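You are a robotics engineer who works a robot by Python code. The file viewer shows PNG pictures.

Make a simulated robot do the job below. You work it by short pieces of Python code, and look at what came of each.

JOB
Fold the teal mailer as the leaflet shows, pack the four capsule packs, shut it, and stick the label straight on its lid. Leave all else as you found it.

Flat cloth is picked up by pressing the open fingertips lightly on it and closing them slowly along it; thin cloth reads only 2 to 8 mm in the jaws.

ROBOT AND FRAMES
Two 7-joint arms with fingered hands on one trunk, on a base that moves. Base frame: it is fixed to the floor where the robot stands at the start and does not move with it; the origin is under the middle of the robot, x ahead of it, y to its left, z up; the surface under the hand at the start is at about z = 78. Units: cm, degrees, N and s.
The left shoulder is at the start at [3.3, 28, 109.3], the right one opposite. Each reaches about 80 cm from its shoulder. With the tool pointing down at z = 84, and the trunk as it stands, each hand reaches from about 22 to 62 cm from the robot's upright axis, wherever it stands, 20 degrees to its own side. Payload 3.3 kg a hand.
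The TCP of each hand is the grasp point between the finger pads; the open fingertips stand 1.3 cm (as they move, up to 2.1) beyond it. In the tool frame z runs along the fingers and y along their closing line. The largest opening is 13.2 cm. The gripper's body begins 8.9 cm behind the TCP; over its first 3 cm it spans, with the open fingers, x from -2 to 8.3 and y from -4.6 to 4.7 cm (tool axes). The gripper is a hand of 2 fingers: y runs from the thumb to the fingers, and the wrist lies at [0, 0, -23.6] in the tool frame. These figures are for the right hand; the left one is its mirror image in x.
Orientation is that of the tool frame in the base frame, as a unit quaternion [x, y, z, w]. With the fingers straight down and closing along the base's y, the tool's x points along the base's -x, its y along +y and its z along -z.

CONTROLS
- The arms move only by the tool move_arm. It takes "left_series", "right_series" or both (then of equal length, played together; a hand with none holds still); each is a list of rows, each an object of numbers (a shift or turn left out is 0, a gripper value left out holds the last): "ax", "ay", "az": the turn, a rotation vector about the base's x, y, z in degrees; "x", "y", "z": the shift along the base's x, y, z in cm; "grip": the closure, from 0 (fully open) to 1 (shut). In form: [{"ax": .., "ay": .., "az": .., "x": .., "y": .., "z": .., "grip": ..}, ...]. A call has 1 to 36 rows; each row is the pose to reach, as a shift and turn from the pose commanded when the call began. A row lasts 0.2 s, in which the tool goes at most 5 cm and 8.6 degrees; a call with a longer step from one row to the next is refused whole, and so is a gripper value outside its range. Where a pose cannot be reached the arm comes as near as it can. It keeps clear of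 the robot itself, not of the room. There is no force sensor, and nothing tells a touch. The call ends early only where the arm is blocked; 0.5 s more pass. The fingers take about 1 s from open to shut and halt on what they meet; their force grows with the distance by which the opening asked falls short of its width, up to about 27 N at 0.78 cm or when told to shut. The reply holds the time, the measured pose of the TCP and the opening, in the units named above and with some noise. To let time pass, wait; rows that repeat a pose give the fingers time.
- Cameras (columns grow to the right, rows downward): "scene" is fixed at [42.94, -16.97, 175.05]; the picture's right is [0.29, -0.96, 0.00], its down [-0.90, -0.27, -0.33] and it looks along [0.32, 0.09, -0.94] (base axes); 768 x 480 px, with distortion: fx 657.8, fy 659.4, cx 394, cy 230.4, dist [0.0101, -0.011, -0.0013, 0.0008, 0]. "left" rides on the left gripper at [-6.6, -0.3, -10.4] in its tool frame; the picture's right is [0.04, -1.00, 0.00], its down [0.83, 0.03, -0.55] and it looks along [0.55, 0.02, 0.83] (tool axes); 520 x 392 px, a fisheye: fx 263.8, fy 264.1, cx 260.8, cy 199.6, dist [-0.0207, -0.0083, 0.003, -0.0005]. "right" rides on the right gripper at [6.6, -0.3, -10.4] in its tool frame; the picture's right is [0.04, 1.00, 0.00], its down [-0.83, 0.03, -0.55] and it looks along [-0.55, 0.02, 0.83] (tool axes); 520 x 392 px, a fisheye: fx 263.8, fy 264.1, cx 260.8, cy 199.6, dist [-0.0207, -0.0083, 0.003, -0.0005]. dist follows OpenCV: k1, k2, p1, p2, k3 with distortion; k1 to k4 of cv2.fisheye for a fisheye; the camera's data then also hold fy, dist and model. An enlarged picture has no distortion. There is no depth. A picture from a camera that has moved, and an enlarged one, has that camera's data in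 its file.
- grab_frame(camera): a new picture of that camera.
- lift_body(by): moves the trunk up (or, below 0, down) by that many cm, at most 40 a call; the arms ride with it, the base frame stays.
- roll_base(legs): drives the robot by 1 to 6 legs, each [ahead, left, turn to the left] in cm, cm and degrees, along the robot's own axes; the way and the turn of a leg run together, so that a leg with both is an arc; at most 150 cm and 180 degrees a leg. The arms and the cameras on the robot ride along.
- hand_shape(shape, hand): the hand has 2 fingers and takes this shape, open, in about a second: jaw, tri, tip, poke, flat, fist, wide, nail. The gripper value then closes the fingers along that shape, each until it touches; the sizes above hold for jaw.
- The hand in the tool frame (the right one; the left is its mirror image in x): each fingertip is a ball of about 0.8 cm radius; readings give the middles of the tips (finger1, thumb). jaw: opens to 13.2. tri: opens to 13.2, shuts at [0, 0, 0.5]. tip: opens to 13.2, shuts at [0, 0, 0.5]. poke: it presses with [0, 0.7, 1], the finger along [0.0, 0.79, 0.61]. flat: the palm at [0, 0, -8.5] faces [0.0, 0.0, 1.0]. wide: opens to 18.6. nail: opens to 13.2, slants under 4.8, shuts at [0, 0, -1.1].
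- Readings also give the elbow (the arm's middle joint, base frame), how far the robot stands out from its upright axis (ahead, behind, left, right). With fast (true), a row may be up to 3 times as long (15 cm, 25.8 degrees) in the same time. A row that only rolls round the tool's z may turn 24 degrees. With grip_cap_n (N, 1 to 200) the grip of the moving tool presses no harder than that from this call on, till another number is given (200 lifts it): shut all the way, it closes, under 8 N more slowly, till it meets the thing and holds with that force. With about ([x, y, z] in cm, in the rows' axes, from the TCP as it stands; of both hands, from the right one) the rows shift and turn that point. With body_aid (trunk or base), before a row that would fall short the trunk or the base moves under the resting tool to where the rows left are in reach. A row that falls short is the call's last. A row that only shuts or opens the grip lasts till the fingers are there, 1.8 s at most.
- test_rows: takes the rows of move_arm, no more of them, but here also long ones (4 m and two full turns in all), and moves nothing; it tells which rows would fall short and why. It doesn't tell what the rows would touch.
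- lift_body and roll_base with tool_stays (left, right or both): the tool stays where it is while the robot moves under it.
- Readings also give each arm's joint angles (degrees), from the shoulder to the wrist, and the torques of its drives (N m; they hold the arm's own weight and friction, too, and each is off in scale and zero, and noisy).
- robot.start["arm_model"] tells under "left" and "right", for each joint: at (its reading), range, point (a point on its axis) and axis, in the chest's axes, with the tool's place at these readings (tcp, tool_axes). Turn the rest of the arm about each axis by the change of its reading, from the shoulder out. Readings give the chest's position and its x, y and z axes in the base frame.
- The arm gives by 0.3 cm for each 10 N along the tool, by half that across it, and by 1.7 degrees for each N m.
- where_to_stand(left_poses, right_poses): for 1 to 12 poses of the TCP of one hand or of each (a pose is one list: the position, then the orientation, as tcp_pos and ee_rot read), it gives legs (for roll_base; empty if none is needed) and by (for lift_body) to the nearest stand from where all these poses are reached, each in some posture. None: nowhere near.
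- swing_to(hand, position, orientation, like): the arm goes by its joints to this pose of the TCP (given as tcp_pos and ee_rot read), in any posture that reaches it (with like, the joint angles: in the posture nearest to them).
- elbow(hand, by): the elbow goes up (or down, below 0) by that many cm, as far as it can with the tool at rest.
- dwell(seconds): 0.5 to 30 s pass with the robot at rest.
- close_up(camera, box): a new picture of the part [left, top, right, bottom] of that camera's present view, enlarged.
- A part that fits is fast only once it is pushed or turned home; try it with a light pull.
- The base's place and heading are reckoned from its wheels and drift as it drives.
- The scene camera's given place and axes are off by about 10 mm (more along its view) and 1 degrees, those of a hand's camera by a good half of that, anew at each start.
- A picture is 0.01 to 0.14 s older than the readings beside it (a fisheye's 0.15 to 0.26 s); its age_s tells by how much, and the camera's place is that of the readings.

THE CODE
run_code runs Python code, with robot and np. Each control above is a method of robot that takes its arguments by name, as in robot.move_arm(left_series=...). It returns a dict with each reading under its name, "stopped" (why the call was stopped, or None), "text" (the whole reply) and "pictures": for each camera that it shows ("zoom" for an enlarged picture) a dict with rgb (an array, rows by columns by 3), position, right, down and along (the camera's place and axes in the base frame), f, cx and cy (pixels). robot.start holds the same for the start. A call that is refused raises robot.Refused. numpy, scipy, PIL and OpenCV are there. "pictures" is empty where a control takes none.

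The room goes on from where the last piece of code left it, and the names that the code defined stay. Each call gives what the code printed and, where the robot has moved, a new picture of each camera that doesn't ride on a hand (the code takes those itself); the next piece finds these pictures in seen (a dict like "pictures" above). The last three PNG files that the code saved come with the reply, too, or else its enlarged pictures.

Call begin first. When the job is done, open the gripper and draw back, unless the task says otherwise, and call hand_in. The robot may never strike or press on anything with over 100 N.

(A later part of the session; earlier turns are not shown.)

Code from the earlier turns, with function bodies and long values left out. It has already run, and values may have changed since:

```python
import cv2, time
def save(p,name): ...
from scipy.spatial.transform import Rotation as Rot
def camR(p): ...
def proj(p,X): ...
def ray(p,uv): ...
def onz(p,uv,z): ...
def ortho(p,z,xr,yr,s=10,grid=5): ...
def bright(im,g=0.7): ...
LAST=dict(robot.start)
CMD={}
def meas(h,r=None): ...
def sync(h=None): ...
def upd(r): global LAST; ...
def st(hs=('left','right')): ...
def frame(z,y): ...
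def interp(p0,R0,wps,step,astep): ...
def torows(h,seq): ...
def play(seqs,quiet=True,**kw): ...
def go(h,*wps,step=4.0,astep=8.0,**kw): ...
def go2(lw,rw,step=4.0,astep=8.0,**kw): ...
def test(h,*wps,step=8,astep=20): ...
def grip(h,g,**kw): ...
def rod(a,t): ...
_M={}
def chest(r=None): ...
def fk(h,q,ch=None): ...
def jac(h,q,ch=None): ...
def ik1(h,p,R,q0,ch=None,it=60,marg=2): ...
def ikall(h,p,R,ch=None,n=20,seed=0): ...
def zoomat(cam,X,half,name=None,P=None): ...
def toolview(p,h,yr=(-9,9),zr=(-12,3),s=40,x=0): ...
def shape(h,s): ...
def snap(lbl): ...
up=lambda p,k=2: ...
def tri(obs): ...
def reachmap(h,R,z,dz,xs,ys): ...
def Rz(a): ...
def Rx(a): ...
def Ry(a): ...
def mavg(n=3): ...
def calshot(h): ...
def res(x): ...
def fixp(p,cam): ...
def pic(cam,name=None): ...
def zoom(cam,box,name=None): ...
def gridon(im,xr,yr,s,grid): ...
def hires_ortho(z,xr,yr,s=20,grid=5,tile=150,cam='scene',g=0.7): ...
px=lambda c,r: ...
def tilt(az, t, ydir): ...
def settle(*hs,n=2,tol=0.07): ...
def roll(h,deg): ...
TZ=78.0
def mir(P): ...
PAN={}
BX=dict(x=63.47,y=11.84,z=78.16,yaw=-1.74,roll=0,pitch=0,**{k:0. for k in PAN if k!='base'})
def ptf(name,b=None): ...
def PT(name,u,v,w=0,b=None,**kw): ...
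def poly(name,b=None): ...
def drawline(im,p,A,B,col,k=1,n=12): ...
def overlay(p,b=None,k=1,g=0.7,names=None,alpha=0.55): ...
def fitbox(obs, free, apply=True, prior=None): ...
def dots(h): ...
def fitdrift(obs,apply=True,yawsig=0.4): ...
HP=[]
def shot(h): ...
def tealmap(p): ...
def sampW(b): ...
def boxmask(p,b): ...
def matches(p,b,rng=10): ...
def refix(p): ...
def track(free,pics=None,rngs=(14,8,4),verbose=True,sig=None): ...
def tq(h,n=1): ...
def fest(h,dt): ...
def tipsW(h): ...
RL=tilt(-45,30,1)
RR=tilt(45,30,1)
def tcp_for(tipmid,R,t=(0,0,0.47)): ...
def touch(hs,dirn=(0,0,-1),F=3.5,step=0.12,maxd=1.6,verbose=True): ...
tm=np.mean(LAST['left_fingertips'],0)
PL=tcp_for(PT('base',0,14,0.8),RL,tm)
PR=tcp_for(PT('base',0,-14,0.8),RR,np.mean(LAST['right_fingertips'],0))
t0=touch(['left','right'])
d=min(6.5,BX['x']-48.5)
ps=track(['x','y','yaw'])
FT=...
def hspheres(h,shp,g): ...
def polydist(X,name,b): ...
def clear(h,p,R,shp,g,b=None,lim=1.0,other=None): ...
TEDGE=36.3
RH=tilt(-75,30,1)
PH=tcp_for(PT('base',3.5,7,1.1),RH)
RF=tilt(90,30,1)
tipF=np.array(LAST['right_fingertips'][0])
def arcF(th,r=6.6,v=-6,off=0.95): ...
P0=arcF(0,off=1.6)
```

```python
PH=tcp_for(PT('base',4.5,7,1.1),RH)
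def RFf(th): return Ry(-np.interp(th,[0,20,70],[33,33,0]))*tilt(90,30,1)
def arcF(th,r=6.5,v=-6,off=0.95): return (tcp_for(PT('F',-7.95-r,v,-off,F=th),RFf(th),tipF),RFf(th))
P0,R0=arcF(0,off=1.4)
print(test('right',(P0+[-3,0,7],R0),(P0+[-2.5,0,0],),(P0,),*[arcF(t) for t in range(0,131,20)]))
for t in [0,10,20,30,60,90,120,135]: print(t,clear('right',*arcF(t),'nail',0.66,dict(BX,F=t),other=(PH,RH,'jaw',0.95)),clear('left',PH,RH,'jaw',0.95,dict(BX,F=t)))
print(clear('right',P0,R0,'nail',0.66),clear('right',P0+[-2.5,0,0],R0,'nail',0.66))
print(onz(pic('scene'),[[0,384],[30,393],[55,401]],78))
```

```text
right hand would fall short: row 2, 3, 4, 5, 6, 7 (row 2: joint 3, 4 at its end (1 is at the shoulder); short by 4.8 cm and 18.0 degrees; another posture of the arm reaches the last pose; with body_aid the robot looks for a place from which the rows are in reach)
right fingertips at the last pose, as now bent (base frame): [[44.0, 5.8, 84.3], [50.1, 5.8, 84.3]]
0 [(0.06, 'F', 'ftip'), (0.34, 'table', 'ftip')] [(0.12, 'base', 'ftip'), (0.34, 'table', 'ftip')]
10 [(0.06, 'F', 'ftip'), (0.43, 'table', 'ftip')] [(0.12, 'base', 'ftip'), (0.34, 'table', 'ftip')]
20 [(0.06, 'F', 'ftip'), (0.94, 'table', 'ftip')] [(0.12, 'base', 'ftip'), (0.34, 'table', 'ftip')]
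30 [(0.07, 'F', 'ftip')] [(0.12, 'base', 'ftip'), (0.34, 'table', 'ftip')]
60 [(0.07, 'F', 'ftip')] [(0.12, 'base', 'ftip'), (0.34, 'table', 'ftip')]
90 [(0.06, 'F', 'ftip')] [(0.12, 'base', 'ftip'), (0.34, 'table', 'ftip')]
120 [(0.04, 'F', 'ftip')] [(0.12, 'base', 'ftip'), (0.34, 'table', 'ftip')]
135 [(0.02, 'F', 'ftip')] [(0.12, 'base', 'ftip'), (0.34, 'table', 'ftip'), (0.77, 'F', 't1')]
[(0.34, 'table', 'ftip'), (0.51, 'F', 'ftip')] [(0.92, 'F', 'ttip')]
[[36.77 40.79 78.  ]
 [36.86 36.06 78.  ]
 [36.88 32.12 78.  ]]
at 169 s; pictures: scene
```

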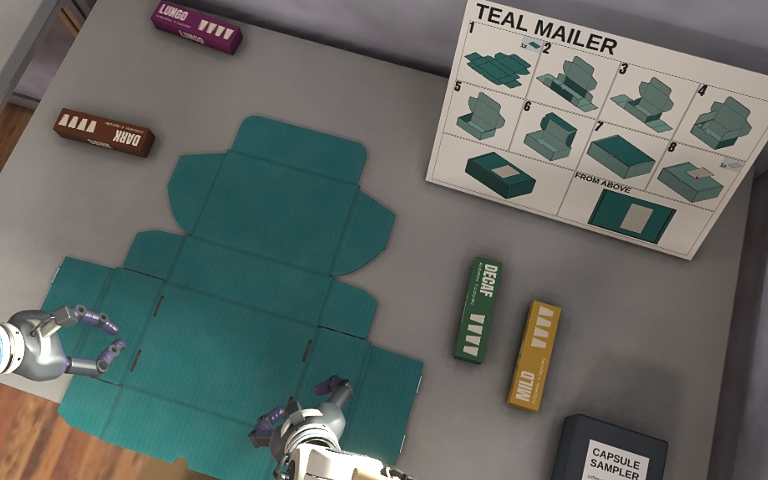

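```python
def fkb(h,Q):
    at,ax,pt,tcp,T,_=_M[h]; N=len(Q); R=np.tile(np.eye(3),(N,1,1)); t=np.zeros((N,3)); P=np.zeros((N,7,3)); A=np.zeros((N,7,3))
    for i in range(7):
        P[:,i]=R@pt[i]+t; A[:,i]=R@ax[i]; a=ax[i]; K=np.array([[0,-a[2],a[1]],[a[2],0,-a[0]],[-a[1],a[0],0]]); th=np.radians(Q[:,i]-at[i])[:,None,None]
        Ri=np.eye(3)+np.sin(th)*K+(1-np.cos(th))*(K@K); t=t+(R@(pt[i]-Ri@pt[i])[...,None])[...,0]; R=R@Ri
    return R@tcp+t,R@T,P,A
def ikb(h,Pc,Rc,Q0,it=40):
    rg=_M[h][5]; lo,hi=rg[:,0]+1,rg[:,1]-1; Q=np.clip(Q0,lo,hi); W=np.array([1,1,1,20,20,20.]); mid=(lo+hi)/2
    for k in range(it):
        p,R,P,A=fkb(h,Q); e=np.c_[Pc-p,Rot.from_matrix(Rc@R.transpose(0,2,1)).as_rotvec()]*W
        J=np.concatenate([np.cross(A,p[:,None]-P),A*20],2).transpose(0,2,1)
        g=np.radians(np.maximum(0,25-(Q-lo))-np.maximum(0,25-(hi-Q)))*(0.3 if k<it-8 else 0); act=np.ones_like(Q)
        for _ in range(2):
            Ja=J*act[:,None,:]; ga=g*act; dq=np.degrees(ga+(Ja.transpose(0,2,1)@np.linalg.solve(Ja@Ja.transpose(0,2,1)+0.5*np.eye(6),(e[...,None]-Ja@ga[...,None])))[...,0])
            act=act*~(((Q<=lo)&(dq<0))|((Q>=hi)&(dq>0)))
        dq*=np.minimum(1,25/(np.abs(dq).max(1,keepdims=True)+1e-9)); Q=np.clip(Q+dq,lo,hi)
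    return Q,np.linalg.norm(e,axis=1)
def reach(h,poses,stands=((0,0,0,0),),ns=3,retq=False):
    # stands: (dx,dy,dz,dyaw) from the present one; gives the joint margin (deg) or minus the error
    cp,C=chest(); bx=np.r_[LAST['robot x, y, heading'][:2],0]; Pc=[];Rc=[]
    for dx,dy,dz,da in stands:
        C2=Rz(da).as_matrix()@C; c2=Rz(da).apply(cp-bx)+bx+[dx,dy,dz]
        for p,R in poses: Pc.append(C2.T@(np.array(p)-c2)); Rc.append(C2.T@R.as_matrix())
    seeds=np.array([[110,30,-110,105,-45,0,0],[110,30,-110,105,-45,0,-120],[110,30,-110,105,-45,0,120],[60,40,-50,90,0,0,0],[60,40,-50,90,0,0,-120],[60,40,-50,90,0,0,120]],float)[:ns if ns>3 else 3]
    n=len(Pc); Q,e=ikb(h,np.repeat(Pc,len(seeds),0),np.repeat(Rc,len(seeds),0),np.tile(seeds,(n,1))); rg=_M[h][5]
    m=np.where(e<0.15,np.minimum(Q-rg[:,0],rg[:,1]-Q).min(1),-e).reshape(n,-1); i=m.argmax(1)
    M=m.max(1).reshape(len(stands),len(poses))
    return (M,Q.reshape(n,-1,7)[np.arange(n),i].reshape(len(stands),len(poses),7)) if retq else M
t_=time.time()
stands=[(dx,0,dz,0) for dx in (0,-5,-10) for dz in (-10,0,10,20)]
M=reach('right',[(P0+[-3,0,7],R0),(P0+[-2.5,0,0],R0),arcF(20),arcF(70),arcF(130)],stands); M2=reach('left',[(PH,RH)],stands)
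for s_,a,b in zip(stands,M,M2): print(s_,a.round(),b.round())
print(time.time()-t_)
```

```text
(0, 0, -10, 0) [-5. -5. -4. 20. 34.] [6.]
(0, 0, 0, 0) [-5. -1. -1. 22. 37.] [6.]
(0, 0, 10, 0) [ 3. 18. 15. 31. 35.] [20.]
(0, 0, 20, 0) [24. 29. 31. 41. 44.] [25.]
(-5, 0, -10, 0) [-3. -2. -1. 33. 34.] [6.]
(-5, 0, 0, 0) [-2.  6.  6. 34. 35.] [15.]
(-5, 0, 10, 0) [10. 23. 21. 35. 33.] [24.]
(-5, 0, 20, 0) [29. 33. 35. 44. 37.] [26.]
(-10, 0, -10, 0) [ 2.  5.  9. 34. 34.] [17.]
(-10, 0, 0, 0) [ 6. 14. 16. 36. 33.] [23.]
(-10, 0, 10, 0) [18. 30. 30. 33. 31.] [26.]
(-10, 0, 20, 0) [35. 36. 38. 40. 25.] [-2.]
0.11867761611938477
at 169 s; pictures: none, as the robot has not moved
```

```python
def lift(by,**kw):
    r=upd(robot.lift_body(by=by,**kw)); print('lift',r['stopped'],r['chest position'],r['chest axes'][0]); upd(robot.dwell(seconds=0.5)); sync()
lift(16); st()
print(test('right',(P0+[-3,0,7],R0),(P0+[-2.5,0,0],),(P0,),*[arcF(t) for t in range(0,131,20)]).split('\n')[0])
go2([(PH+[0,0,4],RH),(PH+[0,0,0.6],)],[(P0+[-3,0,7],R0)])
touch(['left'],F=5)
go('right',(P0+[-2.5,0,0],),step=2); settle('right'); go('right',(P0+[-0.2,0,0],),step=1); st(); print(tipsW('right'))
ps=[pic('scene'),pic('left'),pic('right')]; save(np.hstack([overlay(ps[1]),overlay(ps[2])]),'a.png')
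```

```text
lift None [10.43, 11.68, 126.21] [0.9999, -0.0004, -0.0151]
left p [47.11 25.51 99.6 ] err [0. 0. 0.] rerr [0. 0. 0.] z [ 0.35 -0.35 -0.87] y [ 0.71  0.71 -0.  ] open 0.68 q [91.0, 40.3, -89.1, 131.7, -69.1, -20.5, -137.3]
right p [47.1  -1.89 99.57] err [0. 0. 0.] rerr [0. 0. 0.] z [ 0.35  0.35 -0.87] y [-0.71  0.71  0.  ] open 4.3 q [89.2, 39.3, -86.2, 131.8, -71.6, -20.8, 43.7]
every row is in reach
STOP: None
left hand out of reach, approached as far as the arm can: row 5 (row 5: joint 3, 7 at its end (1 is at the shoulder); short by 0.8 cm and 1.0 degrees)
left joints allow a turn about the tool's z of: [0.0, -360.0]
right joints allow a turn about the tool's z of: [200.0, -140.0]
left wanted [54.02 18.98 80.23] got [53.93 19.02 84.23]
right wanted [35.19  6.3  84.52] got [38.41  3.84 88.78]
Traceback (most recent call last):
  File "code34", line 6, in <module>
    go2([(PH+[0,0,4],RH),(PH+[0,0,0.6],)],[(P0+[-3,0,7],R0)])
    ~~~^^^^^^^^^^^^^^^^^^^^^^^^^^^^^^^^^^^^^^^^^^^^^^^^^^^^^^
  File "code6", line 63, in go2
    return play({'left':interp(*CMD['left'],lw,step,astep),'right':interp(*CMD['right'],rw,step,astep)},**kw)
  File "code6", line 57, in play
    raise RuntimeError('move fell short')
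RuntimeError: move fell short
at 173 s; pictures: scene
```

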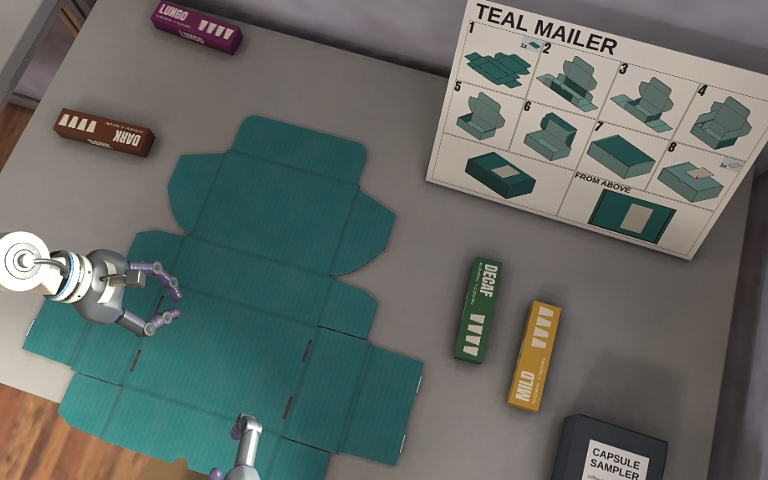

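```python
def tl(h,az,t,cam='under'):
    # az: inward azimuth (0 = ahead, 90 = toward the other side)
    s=1 if h=='right' else -1
    return tilt(s*az,t,s*(1 if cam=='under' else -1))
def chk(h,*wps):
    t=test(h,*wps).split('\n')[0]
    if not t.startswith('every'): print(t); raise RuntimeError('not in reach')
go('left',(CMD['left'][0]+[0,0,3],)); roll('left',-180)
RH=tl('left',75,30); PH=tcp_for(PT('base',4.5,7,1.1),RH)
chk('left',(PH+[0,0,4],RH),(PH,)); print(clear('left',PH,RH,'jaw',0.95,dict(BX,F=130)))
go2([(PH+[0,0,4],RH),(PH+[0,0,0.6],)],[(P0+[-3,0,7],R0)])
touch(['left'],F=5)
go('right',(P0+[-2.5,0,0],),step=2); settle('right'); go('right',(P0+[-0.2,0,0],),step=1); st(); print(tipsW('right'))
ps=[pic('scene'),pic('left'),pic('right')]; save(np.hstack([overlay(ps[1]),overlay(ps[2])]),'a.png')
```

```text
[(0.12, 'base', 'ftip'), (0.34, 'table', 'ftip')]
left touch f 6.8 lag 0.08 tips [[53.06, 18.69, 79.27], [55.2, 19.26, 79.36]]
left p [54.   19.19 79.73] err [-0.02  0.21  0.22] rerr [-0.04 -0.39 -0.09] z [ 0.13 -0.48 -0.86] y [-0.97 -0.26 -0.01] open 0.67 q [66.5, 21.4, -97.5, 72.6, -40.3, -2.4, -30.5]
right p [37.72  6.16 77.79] err [-0.27 -0.14  0.27] rerr [ 0.18  0.09 -0.  ] z [ 0.47  0.5  -0.73] y [-0.84  0.   -0.54] open 4.27 q [30.1, 34.9, -100.0, 111.3, 17.7, -45.3, -100.3]
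[[34.68  5.58 76.99]
 [39.77  5.62 80.36]]
at 186 s; pictures: scene, a.png
```

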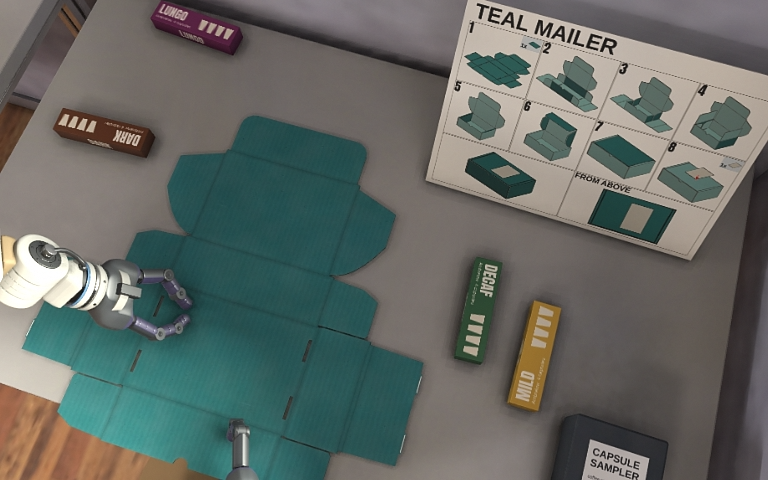

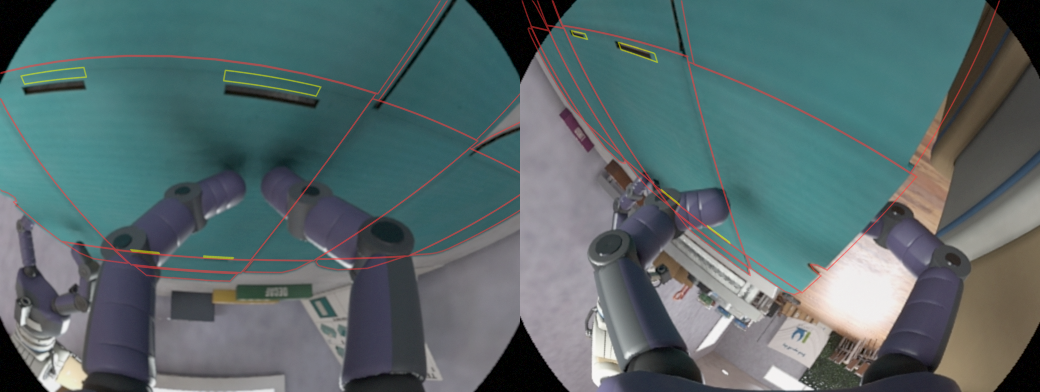

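```python
def views(b=None,name='a.png',k=1,box=None):
    ps=[zoom('scene',box) if box else pic('scene'),pic('left'),pic('right')]
    show(ps,name,b); return ps
def show(ps,name='a.png',b=None,alpha=0.55):
    a=overlay(ps[0],b,alpha=alpha); hs=[overlay(p,b,alpha=alpha) for p in ps[1:]]
    H=max(a.shape[0]*3//2,sum(x.shape[0] for x in hs)); a=overlay(ps[0],b,k=1.5,alpha=alpha)
    im=np.zeros((H,a.shape[1]+520,3),np.uint8); im[:a.shape[0],:a.shape[1]]=a; y=0
    for x in hs: im[y:y+x.shape[0],a.shape[1]:a.shape[1]+x.shape[1]]=x; y+=x.shape[0]
    save(im,name)
HP.append(pic('left')); BXcal=dict(BX)
tr0=tq('right',2)
go('right',*[arcF(t) for t in range(0,61,6)],step=1.5)
print('force',fest('right',tq('right',2)-tr0)); BX['F']=60
ps=views(box=[0,230,400,480])
go('right',*[arcF(t) for t in range(54,17,-6)],step=1.5)
ps=views(box=[0,230,400,480],name='b.png',b=dict(BX,F=30))
```

```text
force [-11.42  -5.23  -2.65]
at 193 s; pictures: scene, a.png, b.png
```

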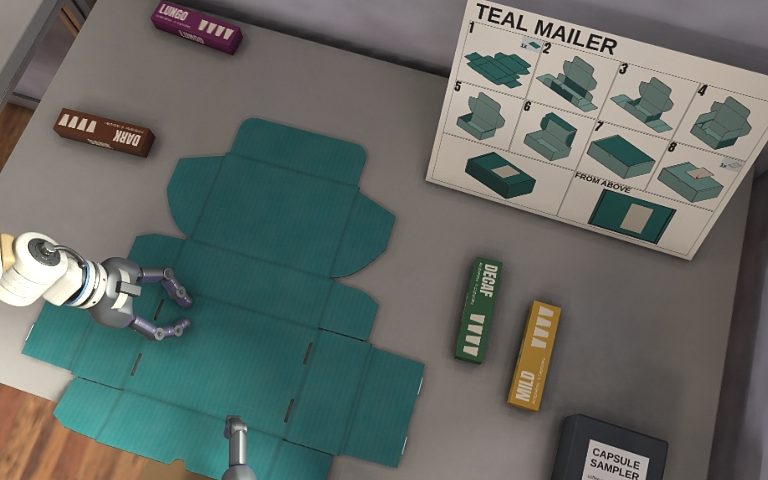

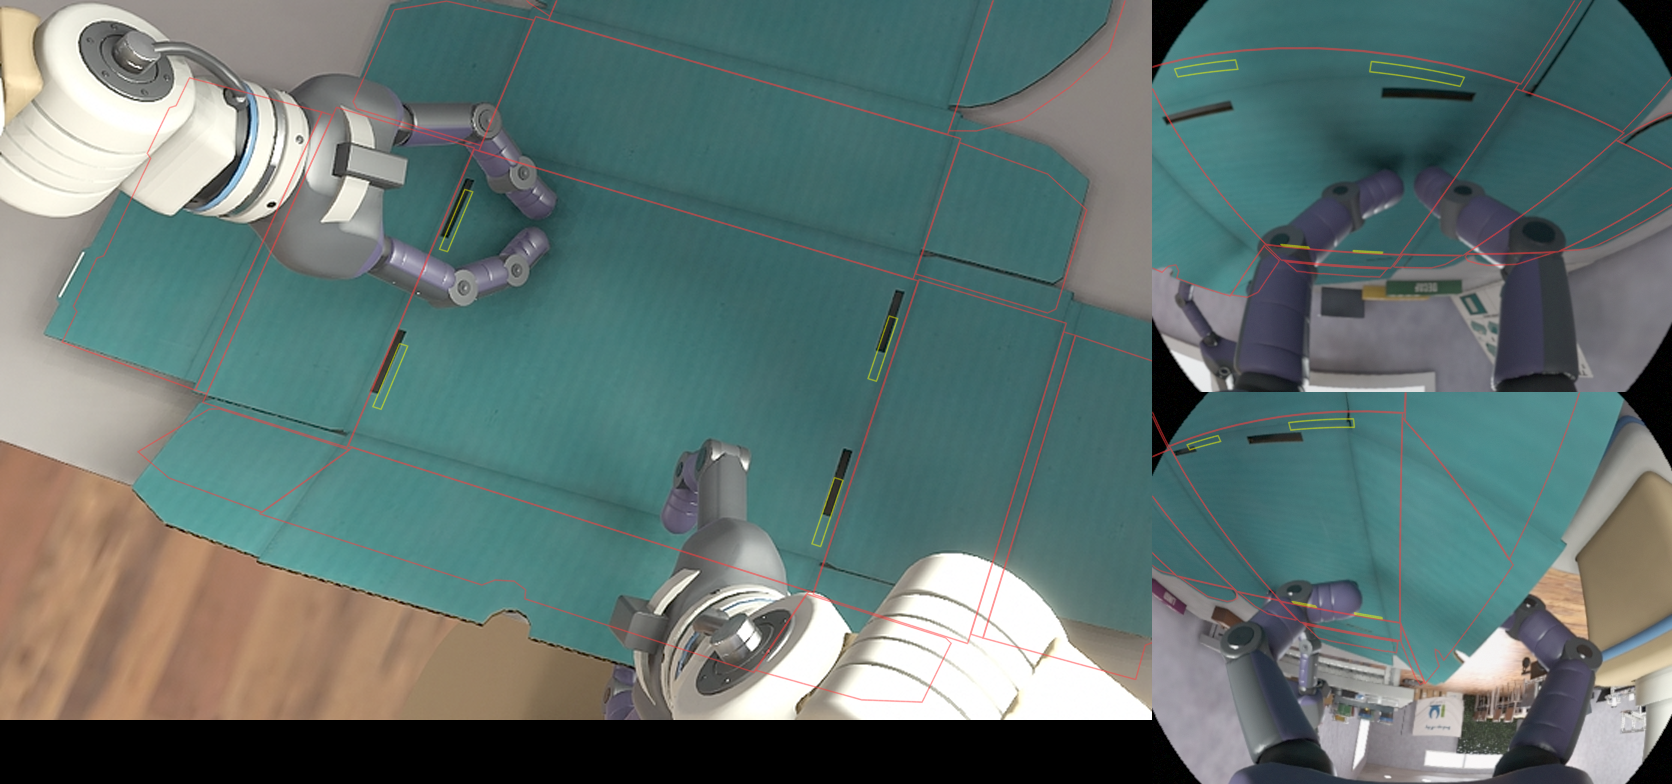

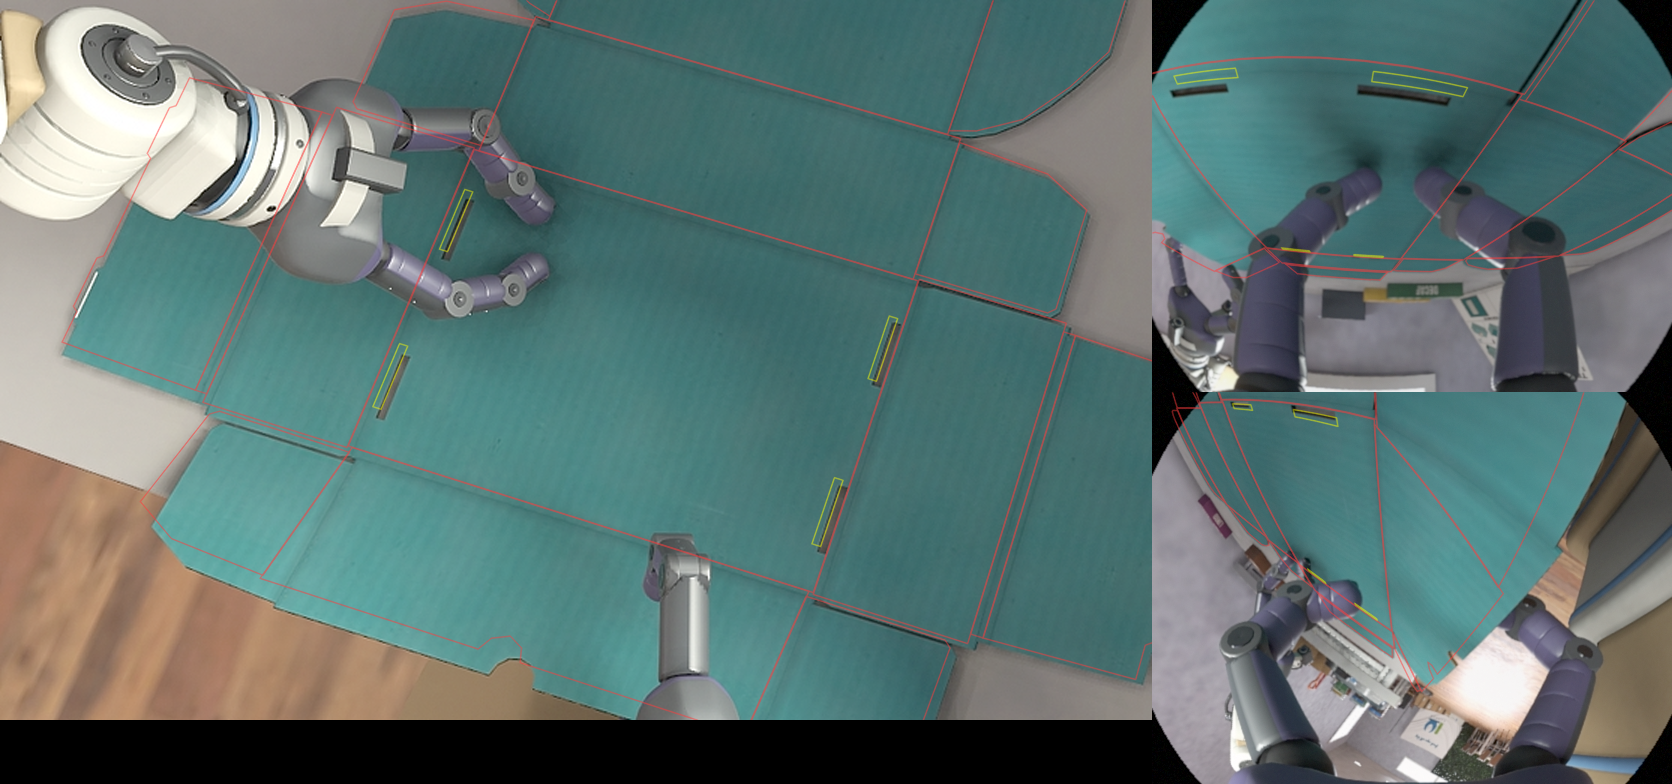

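```python
go('right',arcF(9),(arcF(0,off=1.5)[0]+[-0.5,0,0],R0),step=1.5)
go('left',(CMD['left'][0]+[0,0,6],),step=2); shape('left','wide'); upd(robot.dwell(seconds=1))
BX['F']=10
ps=track(['x','y','yaw','F'],[zoom('scene',[0,230,400,480]),pic('scene'),pic('right')]); show([ps[0],pic('left'),ps[2]])
WT=np.array([[0,10.2,-1.3],[0,-10.1,-1.45]])
def widepose(h,A,B,t=30,cam='under'):
    # pads' middles on A and B (A near the robot / first), tool leaning to its own side
    A=np.array(A,float);B=np.array(B,float); y=(B-A)/np.linalg.norm(B-A); s=1 if h=='right' else -1
    n=np.cross([0,0,1.],y); n/=np.linalg.norm(n); 
    if n[1]*s+0.3*n[0]<0: n=-n
    up_=np.cross(y,n); up_*=np.sign(up_[2]); z=n*np.sin(np.radians(t))-up_*np.cos(np.radians(t))
    R=frame(z,y); camz=R.apply([s,0,0])[2]
    if (camz>0)==(cam=='under'): R=frame(z,-y)
    R=R*Rx(-0.4)
    return (A+B)/2-R.apply(WT.mean(0)),R
PH,RH=widepose('left',PT('base',-5.2,6,0.85),PT('base',15.1,6,0.85)); print(PH,RH.apply(WT)+PH)
chk('left',(PH+[0,0,4],RH),(PH,))
for t in [0,60,90,120,135]: print(t,clear('right',*arcF(t,v=-5),'nail',0.66,dict(BX,F=t),other=(PH,RH,'wide',0)),clear('left',PH,RH,'wide',0,dict(BX,F=t)))
```

```text
{'x': 49.25, 'y': 11.47, 'yaw': 0.56, 'F': 4.74} med 0.24 [105, 201, 153]
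[54.19 16.83 77.78] [[43.99 17.41 78.97]
 [64.29 17.61 78.97]]
0 [(0.06, 'F', 'ftip'), (0.63, 'table', 'ftip')] [(-0.1, 'B', 'ttip'), (-0.1, 'base', 'ftip'), (0.12, 'L', 'ttip'), (0.12, 'table', 'ftip')]
60 [(0.07, 'F', 'ftip')] [(-0.1, 'B', 'ttip'), (-0.1, 'base', 'ftip'), (0.12, 'L', 'ttip'), (0.12, 'table', 'ftip')]
90 [(0.06, 'F', 'ftip')] [(-0.1, 'B', 'ttip'), (-0.1, 'base', 'ftip'), (0.12, 'L', 'ttip'), (0.12, 'table', 'ftip')]
120 [(0.04, 'F', 'ftip')] [(-0.1, 'B', 'ttip'), (-0.1, 'base', 'ftip'), (0.12, 'L', 'ttip'), (0.12, 'table', 'ftip')]
135 [(0.02, 'F', 'ftip')] [(-0.1, 'B', 'ttip'), (-0.1, 'base', 'ftip'), (-0.04, 'F', 'f1'), (0.12, 'L', 'ttip'), (0.12, 'table', 'ftip')]
at 197 s; pictures: scene, a.png
```

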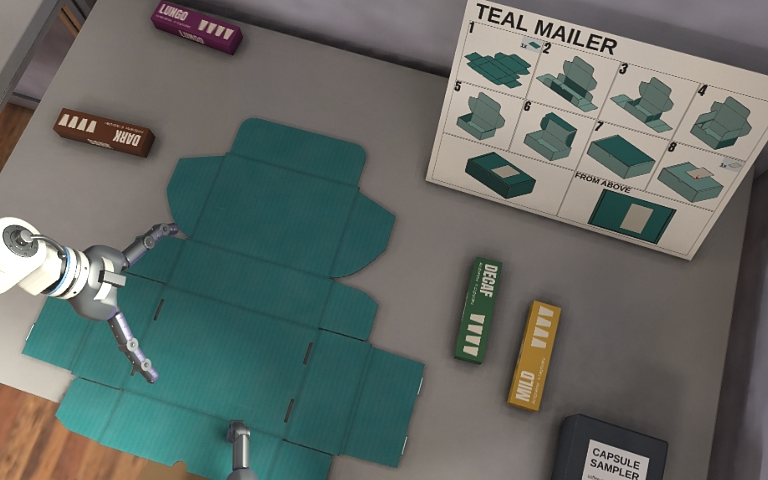

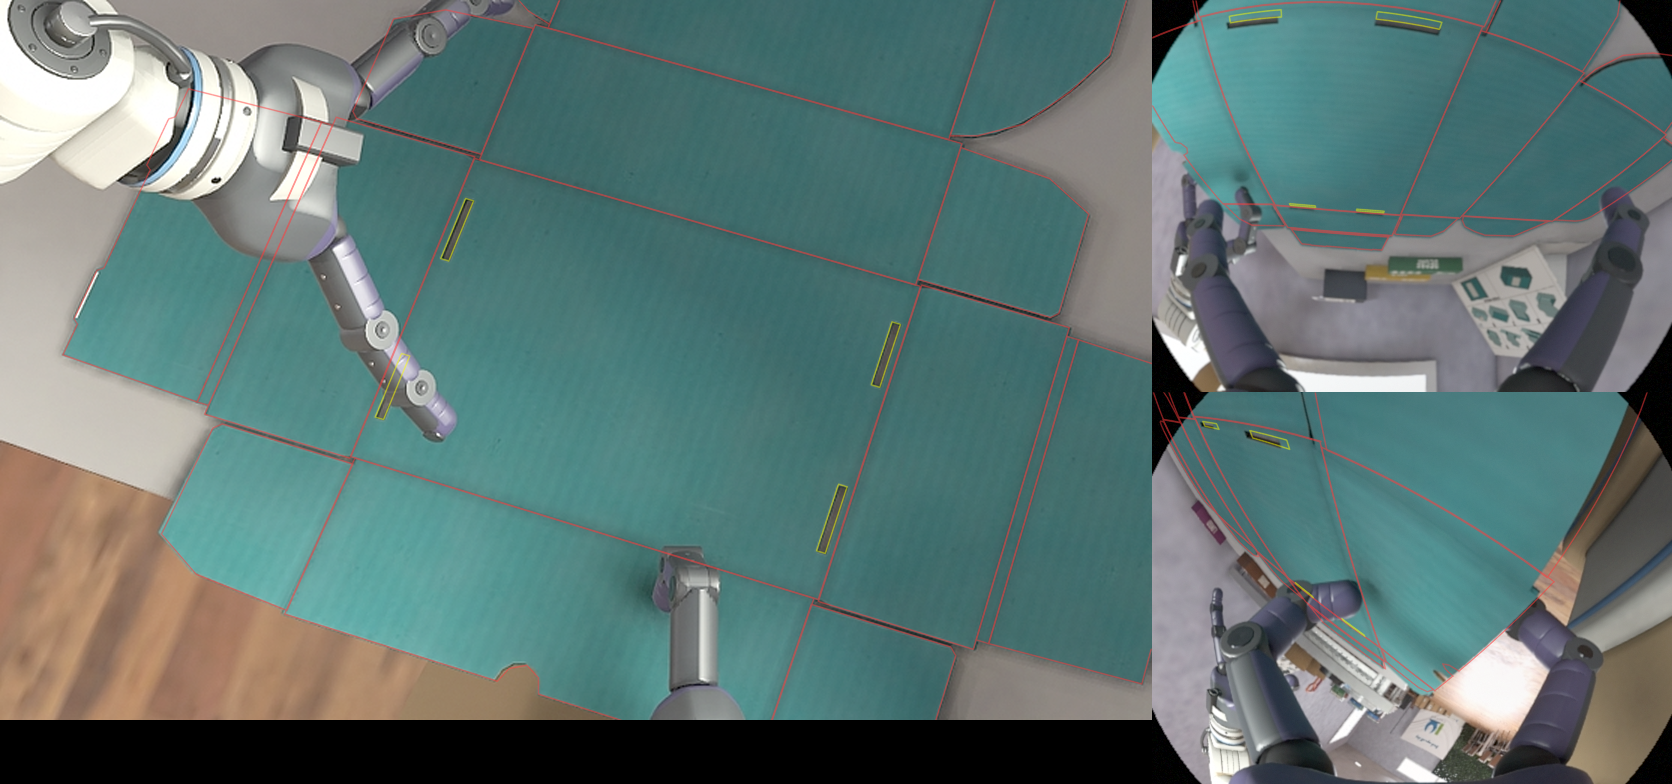

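```python
go('left',(PH+[0,0,4],RH),(PH+[0,0,0.6],),step=3); touch(['left'],F=10)
go('right',(arcF(0,v=-5,off=1.4)[0]+[-0.2,0,0],R0),step=1)
go('right',*[arcF(t,v=-5) for t in range(4,91,6)],arcF(90,v=-5),step=1.5)
BX['F']=88
ps=track(['x','y','yaw','F'],[zoom('scene',[0,230,400,480]),pic('scene'),pic('right')]); show([ps[0],pic('left'),ps[2]]); st()
ta=tq('right',3)
go('right',*[arcF(t,v=-5) for t in range(84,35,-6)],step=1.5)
BX['F']=50
ps=track(['F'],[zoom('scene',[0,230,400,480]),pic('scene'),pic('right'),pic('left')]); show([ps[0],ps[3],ps[2]],'b.png')
```

```text
left touch f 6.1 lag 0.36 tips [[44.06, 17.57, 79.06], [64.49, 17.85, 79.14]]
{'x': 49.85, 'y': 11.45, 'yaw': 2.17, 'F': 79.58} med 0.27 [97, 194, 99]
left p [54.37 16.86 77.82] err [0.18 0.03 0.16] rerr [0.1  0.55 0.16] z [-0.01 -0.5  -0.87] y [-1.   -0.01  0.02] open 18.61 q [68.5, 9.0, -105.0, 50.5, -41.4, 16.4, -44.3]
right p [43.06  6.67 83.75] err [-0.33 -0.29  0.11] rerr [ 0.18 -0.41 -0.36] z [ 0.01  0.5  -0.86] y [-1.    0.01 -0.01] open 4.26 q [55.3, 26.5, -77.2, 98.2, -60.8, -17.6, -34.3]
{'F': 55.37} med 1.92 [85, 207, 92, 98]
at 211 s; pictures: scene, a.png, b.png
```

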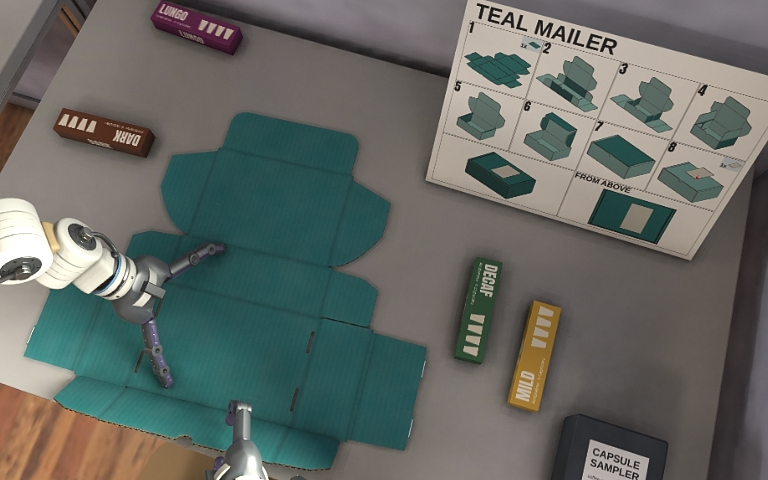

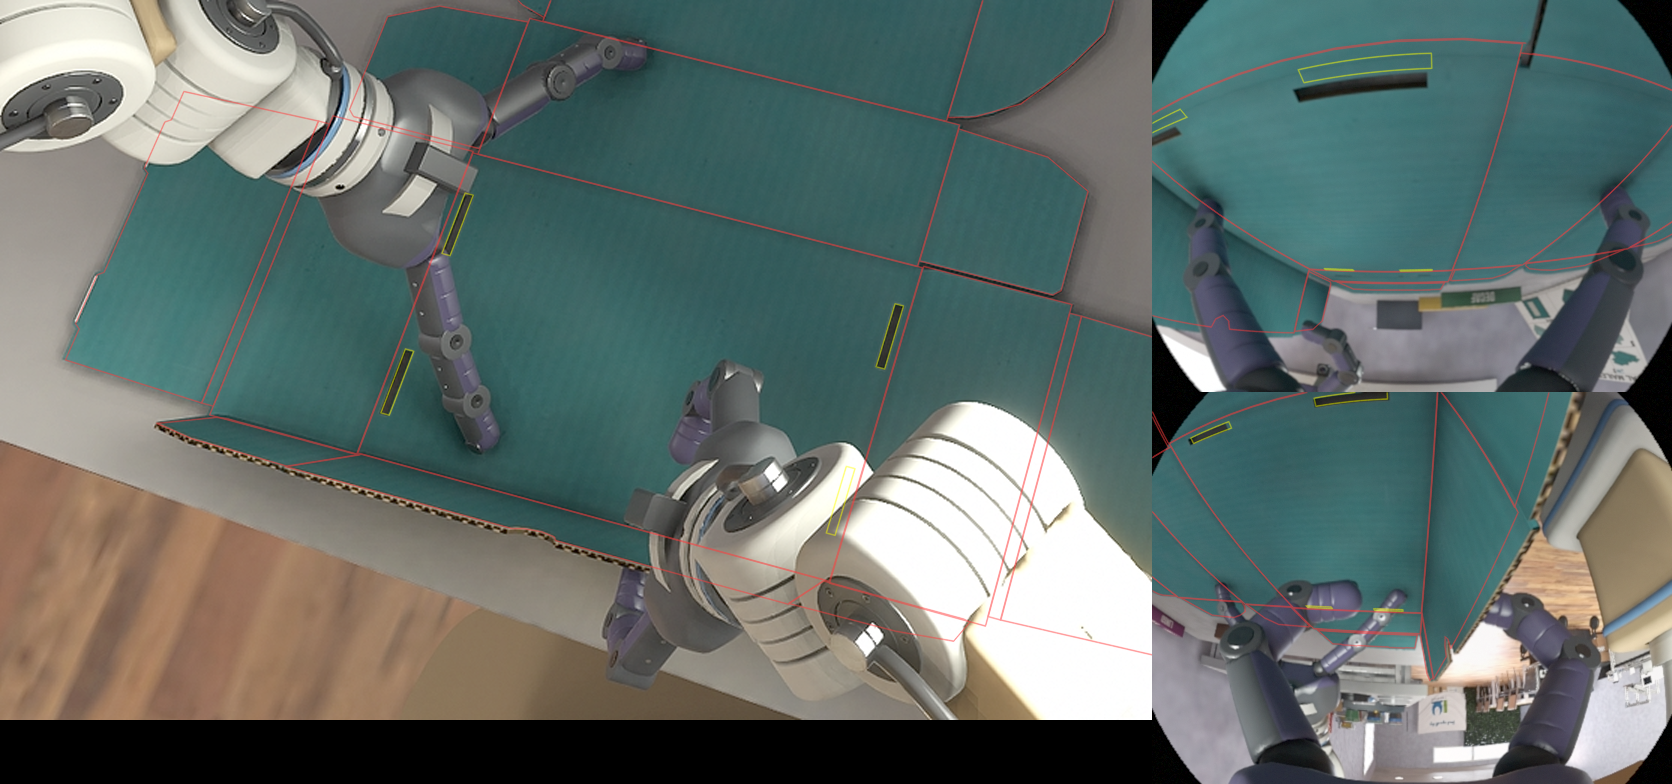

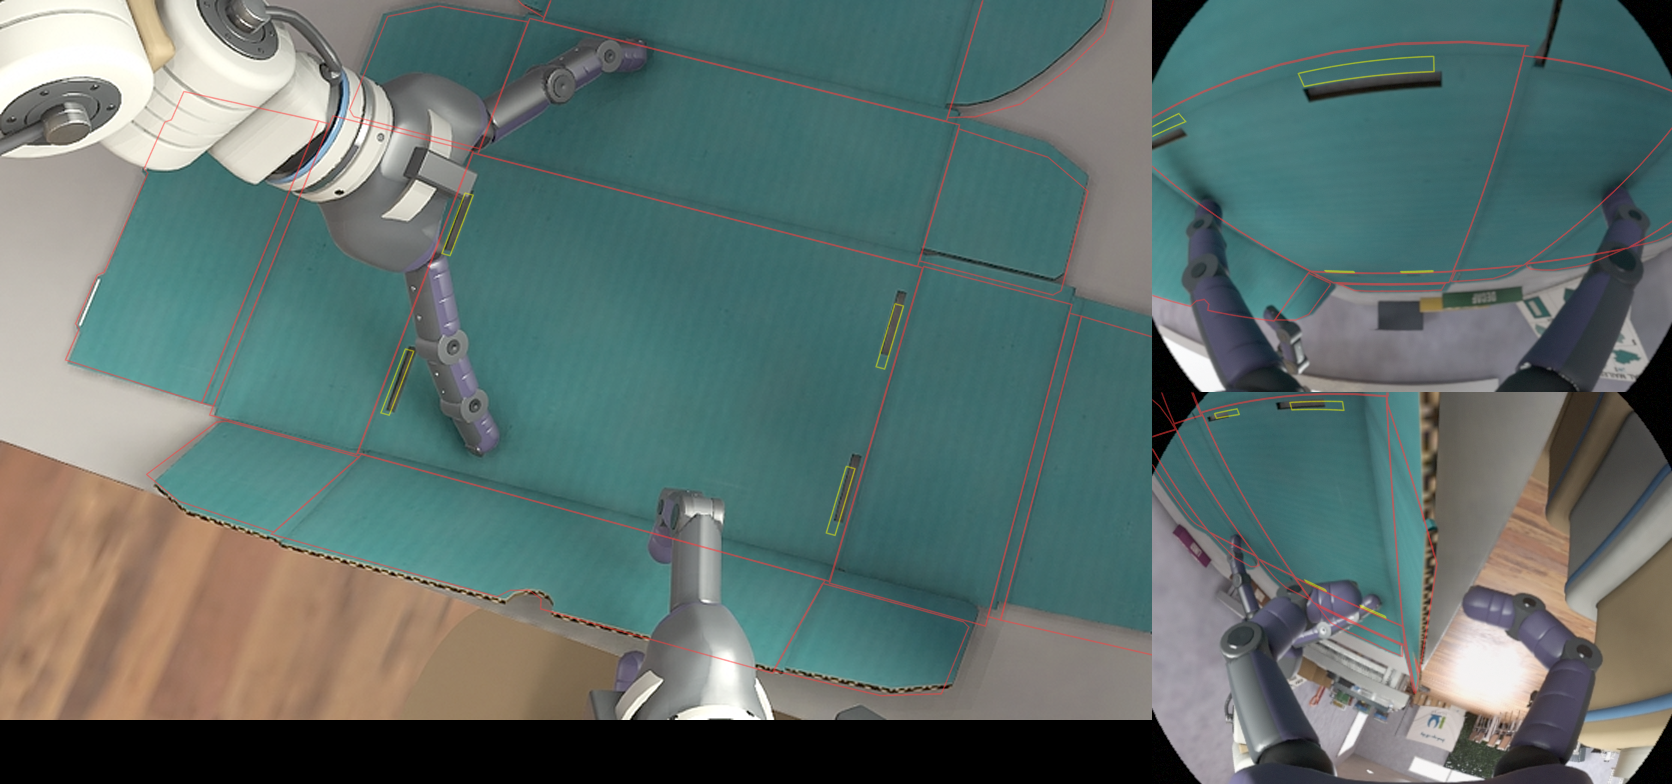

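```python
BX['F']=50
ps=track(['x','y','yaw','F'],[zoom('scene',[0,230,400,480]),pic('scene'),pic('right')])
go('left',(CMD['left'][0]+[0,0,-0.45],))
def arcF(th,r=6.6,v=-4,off=0.95): return (tcp_for(PT('F',-7.95-r,v,-off,F=th),RFf(th),tipF),RFf(th))
print(clear('right',*arcF(130),'nail',0.66,dict(BX,F=130),other=(*meas('left'),'wide',0)),clear('left',*meas('left'),'wide',0,dict(BX,F=126)))
go('right',*[arcF(t) for t in range(42,131,8)],step=2)
pa=[zoom('scene',[0,230,400,480]),pic('right')]
go('right',*[arcF(t) for t in range(120,65,-10)],step=2.5)
BX['F']=90
ps=track(['x','y','yaw','F'],[zoom('scene',[0,230,400,480]),pic('scene'),pic('right')]); show([ps[0],pic('left'),ps[2]],'b.png')
b_=dict(BX); BX['F']=120; track(['x','y','yaw','F'],pa); show(pa); BX.update(b_)
```

```text
{'x': 50.29, 'y': 11.41, 'yaw': 3.36, 'F': 52.22} med 0.27 [120, 225, 105]
[(0.03, 'F', 'ftip')] [(-0.44, 'base', 'ftip'), (-0.3, 'B', 'ttip'), (-0.22, 'table', 'ftip'), (0.37, 'L', 'ttip'), (0.58, 'F', 'ftip')]
{'x': 49.47, 'y': 11.3, 'yaw': 3.7, 'F': 89.45} med 1.05 [139, 241, 104]
{'x': 50.39, 'y': 11.37, 'yaw': 3.52, 'F': 119.05} med 0.73 [130, 169]
at 216 s; pictures: scene, b.png, a.png
```

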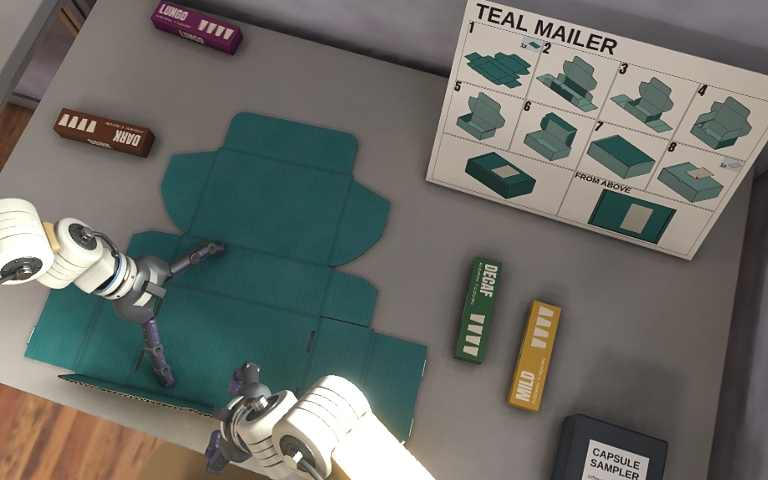

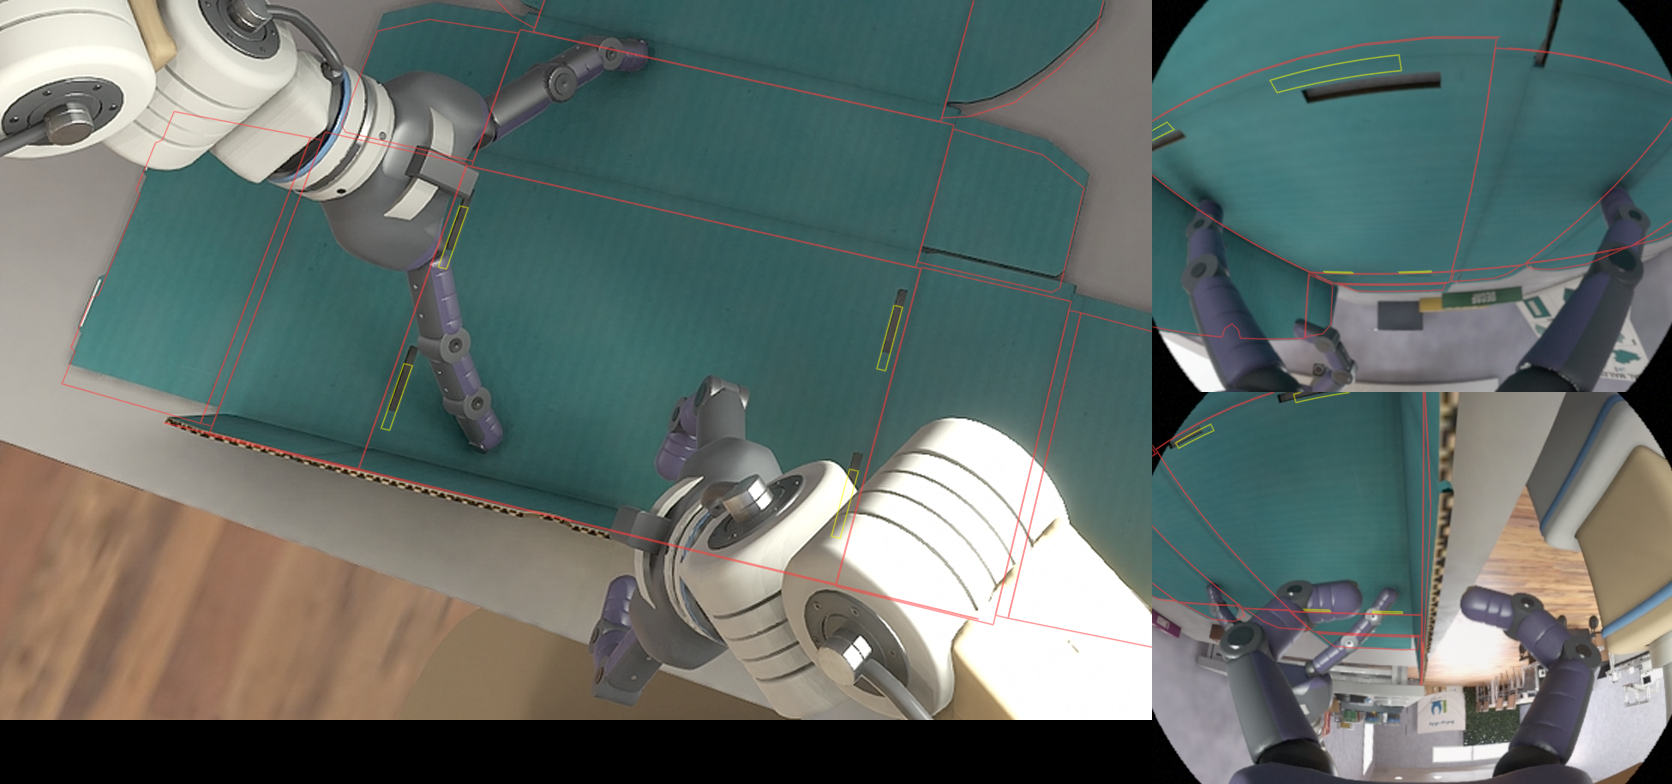

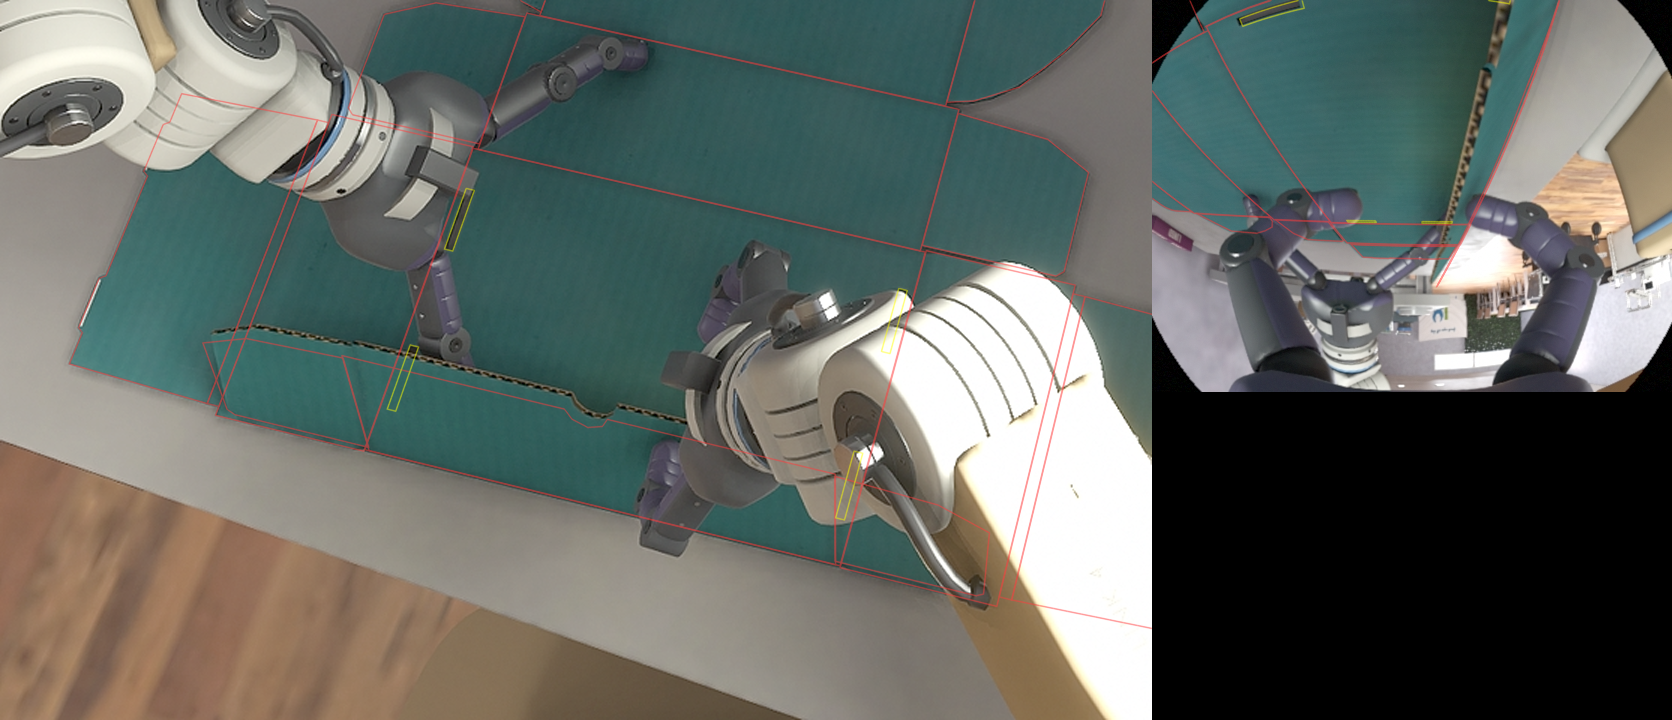

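```python
BX.update(x=50.39,y=11.37,yaw=3.52)
k=lambda a,b: (np.array([a,b])+0.5)/1.5-0.5
fitbox([(pa[0],k(214,331),'EFL',-13.93,19.5),(pa[0],k(573,395),'F',-15.68,1.05),(pa[0],k(617,406),'F',-15.68,-1.05)],['F'],apply=False)
fitbox([(ps[0],k(167,422),'EFL',-13.93,19.5),(ps[0],k(525,514),'F',-15.68,1.05),(ps[0],k(568,525),'F',-15.68,-1.05)],['F'])
for t in (135,140,145): print(clear('left',*meas('left'),'wide',0,dict(BX,F=t)))
```

```text
{'F': 125.81} res [0.14 0.07 0.14]
{'F': 80.94} res [0.16 0.09 0.05]
[(-0.32, 'F', 'f1'), (-0.2, 'base', 'ftip'), (-0.17, 'B', 'ttip'), (0.02, 'table', 'ftip'), (0.54, 'L', 'ttip')]
[(-0.96, 'F', 'f1'), (-0.2, 'base', 'ftip'), (-0.17, 'B', 'ttip'), (0.02, 'table', 'ftip'), (0.54, 'L', 'ttip')]
[(-1.02, 'F', 'f2'), (-0.2, 'base', 'ftip'), (-0.17, 'B', 'ttip'), (0.02, 'table', 'ftip'), (0.54, 'L', 'ttip')]
at 216 s; pictures: none, as the robot has not moved
```

```python
def hold(h,A,B,t=30,cam='under',press=0.65,up=3,first=None):
    P,R=widepose(h,A,B,t,cam)
    w=([first] if first else [])+[(P+[0,0,up],R),(P+[0,0,0.4],)]
    chk(h,*w); go(h,*w,step=3); e=meas(h)[0]-CMD[h][0]; go(h,(P+[0,0,-press+0.1-np.clip(e[2],-0.3,0.3)],),step=0.5); print('hold',h,'lag',(meas(h)[0]-CMD[h][0]),tipsW(h)[:,2])
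go('left',(CMD['left'][0]+[1,0,2.5],),step=2)
hold('left',PT('base',-1.3,6,0.85),PT('base',19,6,0.85),up=1.5)
track(['x','y','yaw'],[zoom('scene',[0,230,400,480]),pic('scene')],rngs=(5,3))
print(clear('right',*arcF(143),'nail',0.66,dict(BX,F=143),other=(*meas('left'),'wide',0)),clear('left',*meas('left'),'wide',0,dict(BX,F=142)))
go('right',*[arcF(t) for t in range(71,144,8)],step=2)
pa=[zoom('scene',[0,230,400,480]),pic('right')]
go('right',*[arcF(t) for t in range(130,65,-10)],step=2.5)
ps=[zoom('scene',[0,230,400,480]),pic('left'),pic('right')]; show(pa,b=dict(BX,F=140)); show(ps,'b.png',b=dict(BX,F=90))
```

```text
hold left lag [0.17 0.05 0.3 ] [78.77 78.82]
{'x': 50.44, 'y': 11.39, 'yaw': 3.44} med 0.3 [96, 193]
[(0.01, 'F', 'ftip')] [(-0.46, 'base', 'ftip'), (-0.29, 'L', 'ttip'), (-0.24, 'table', 'ftip')]
at 224 s; pictures: scene, a.png, b.png
```

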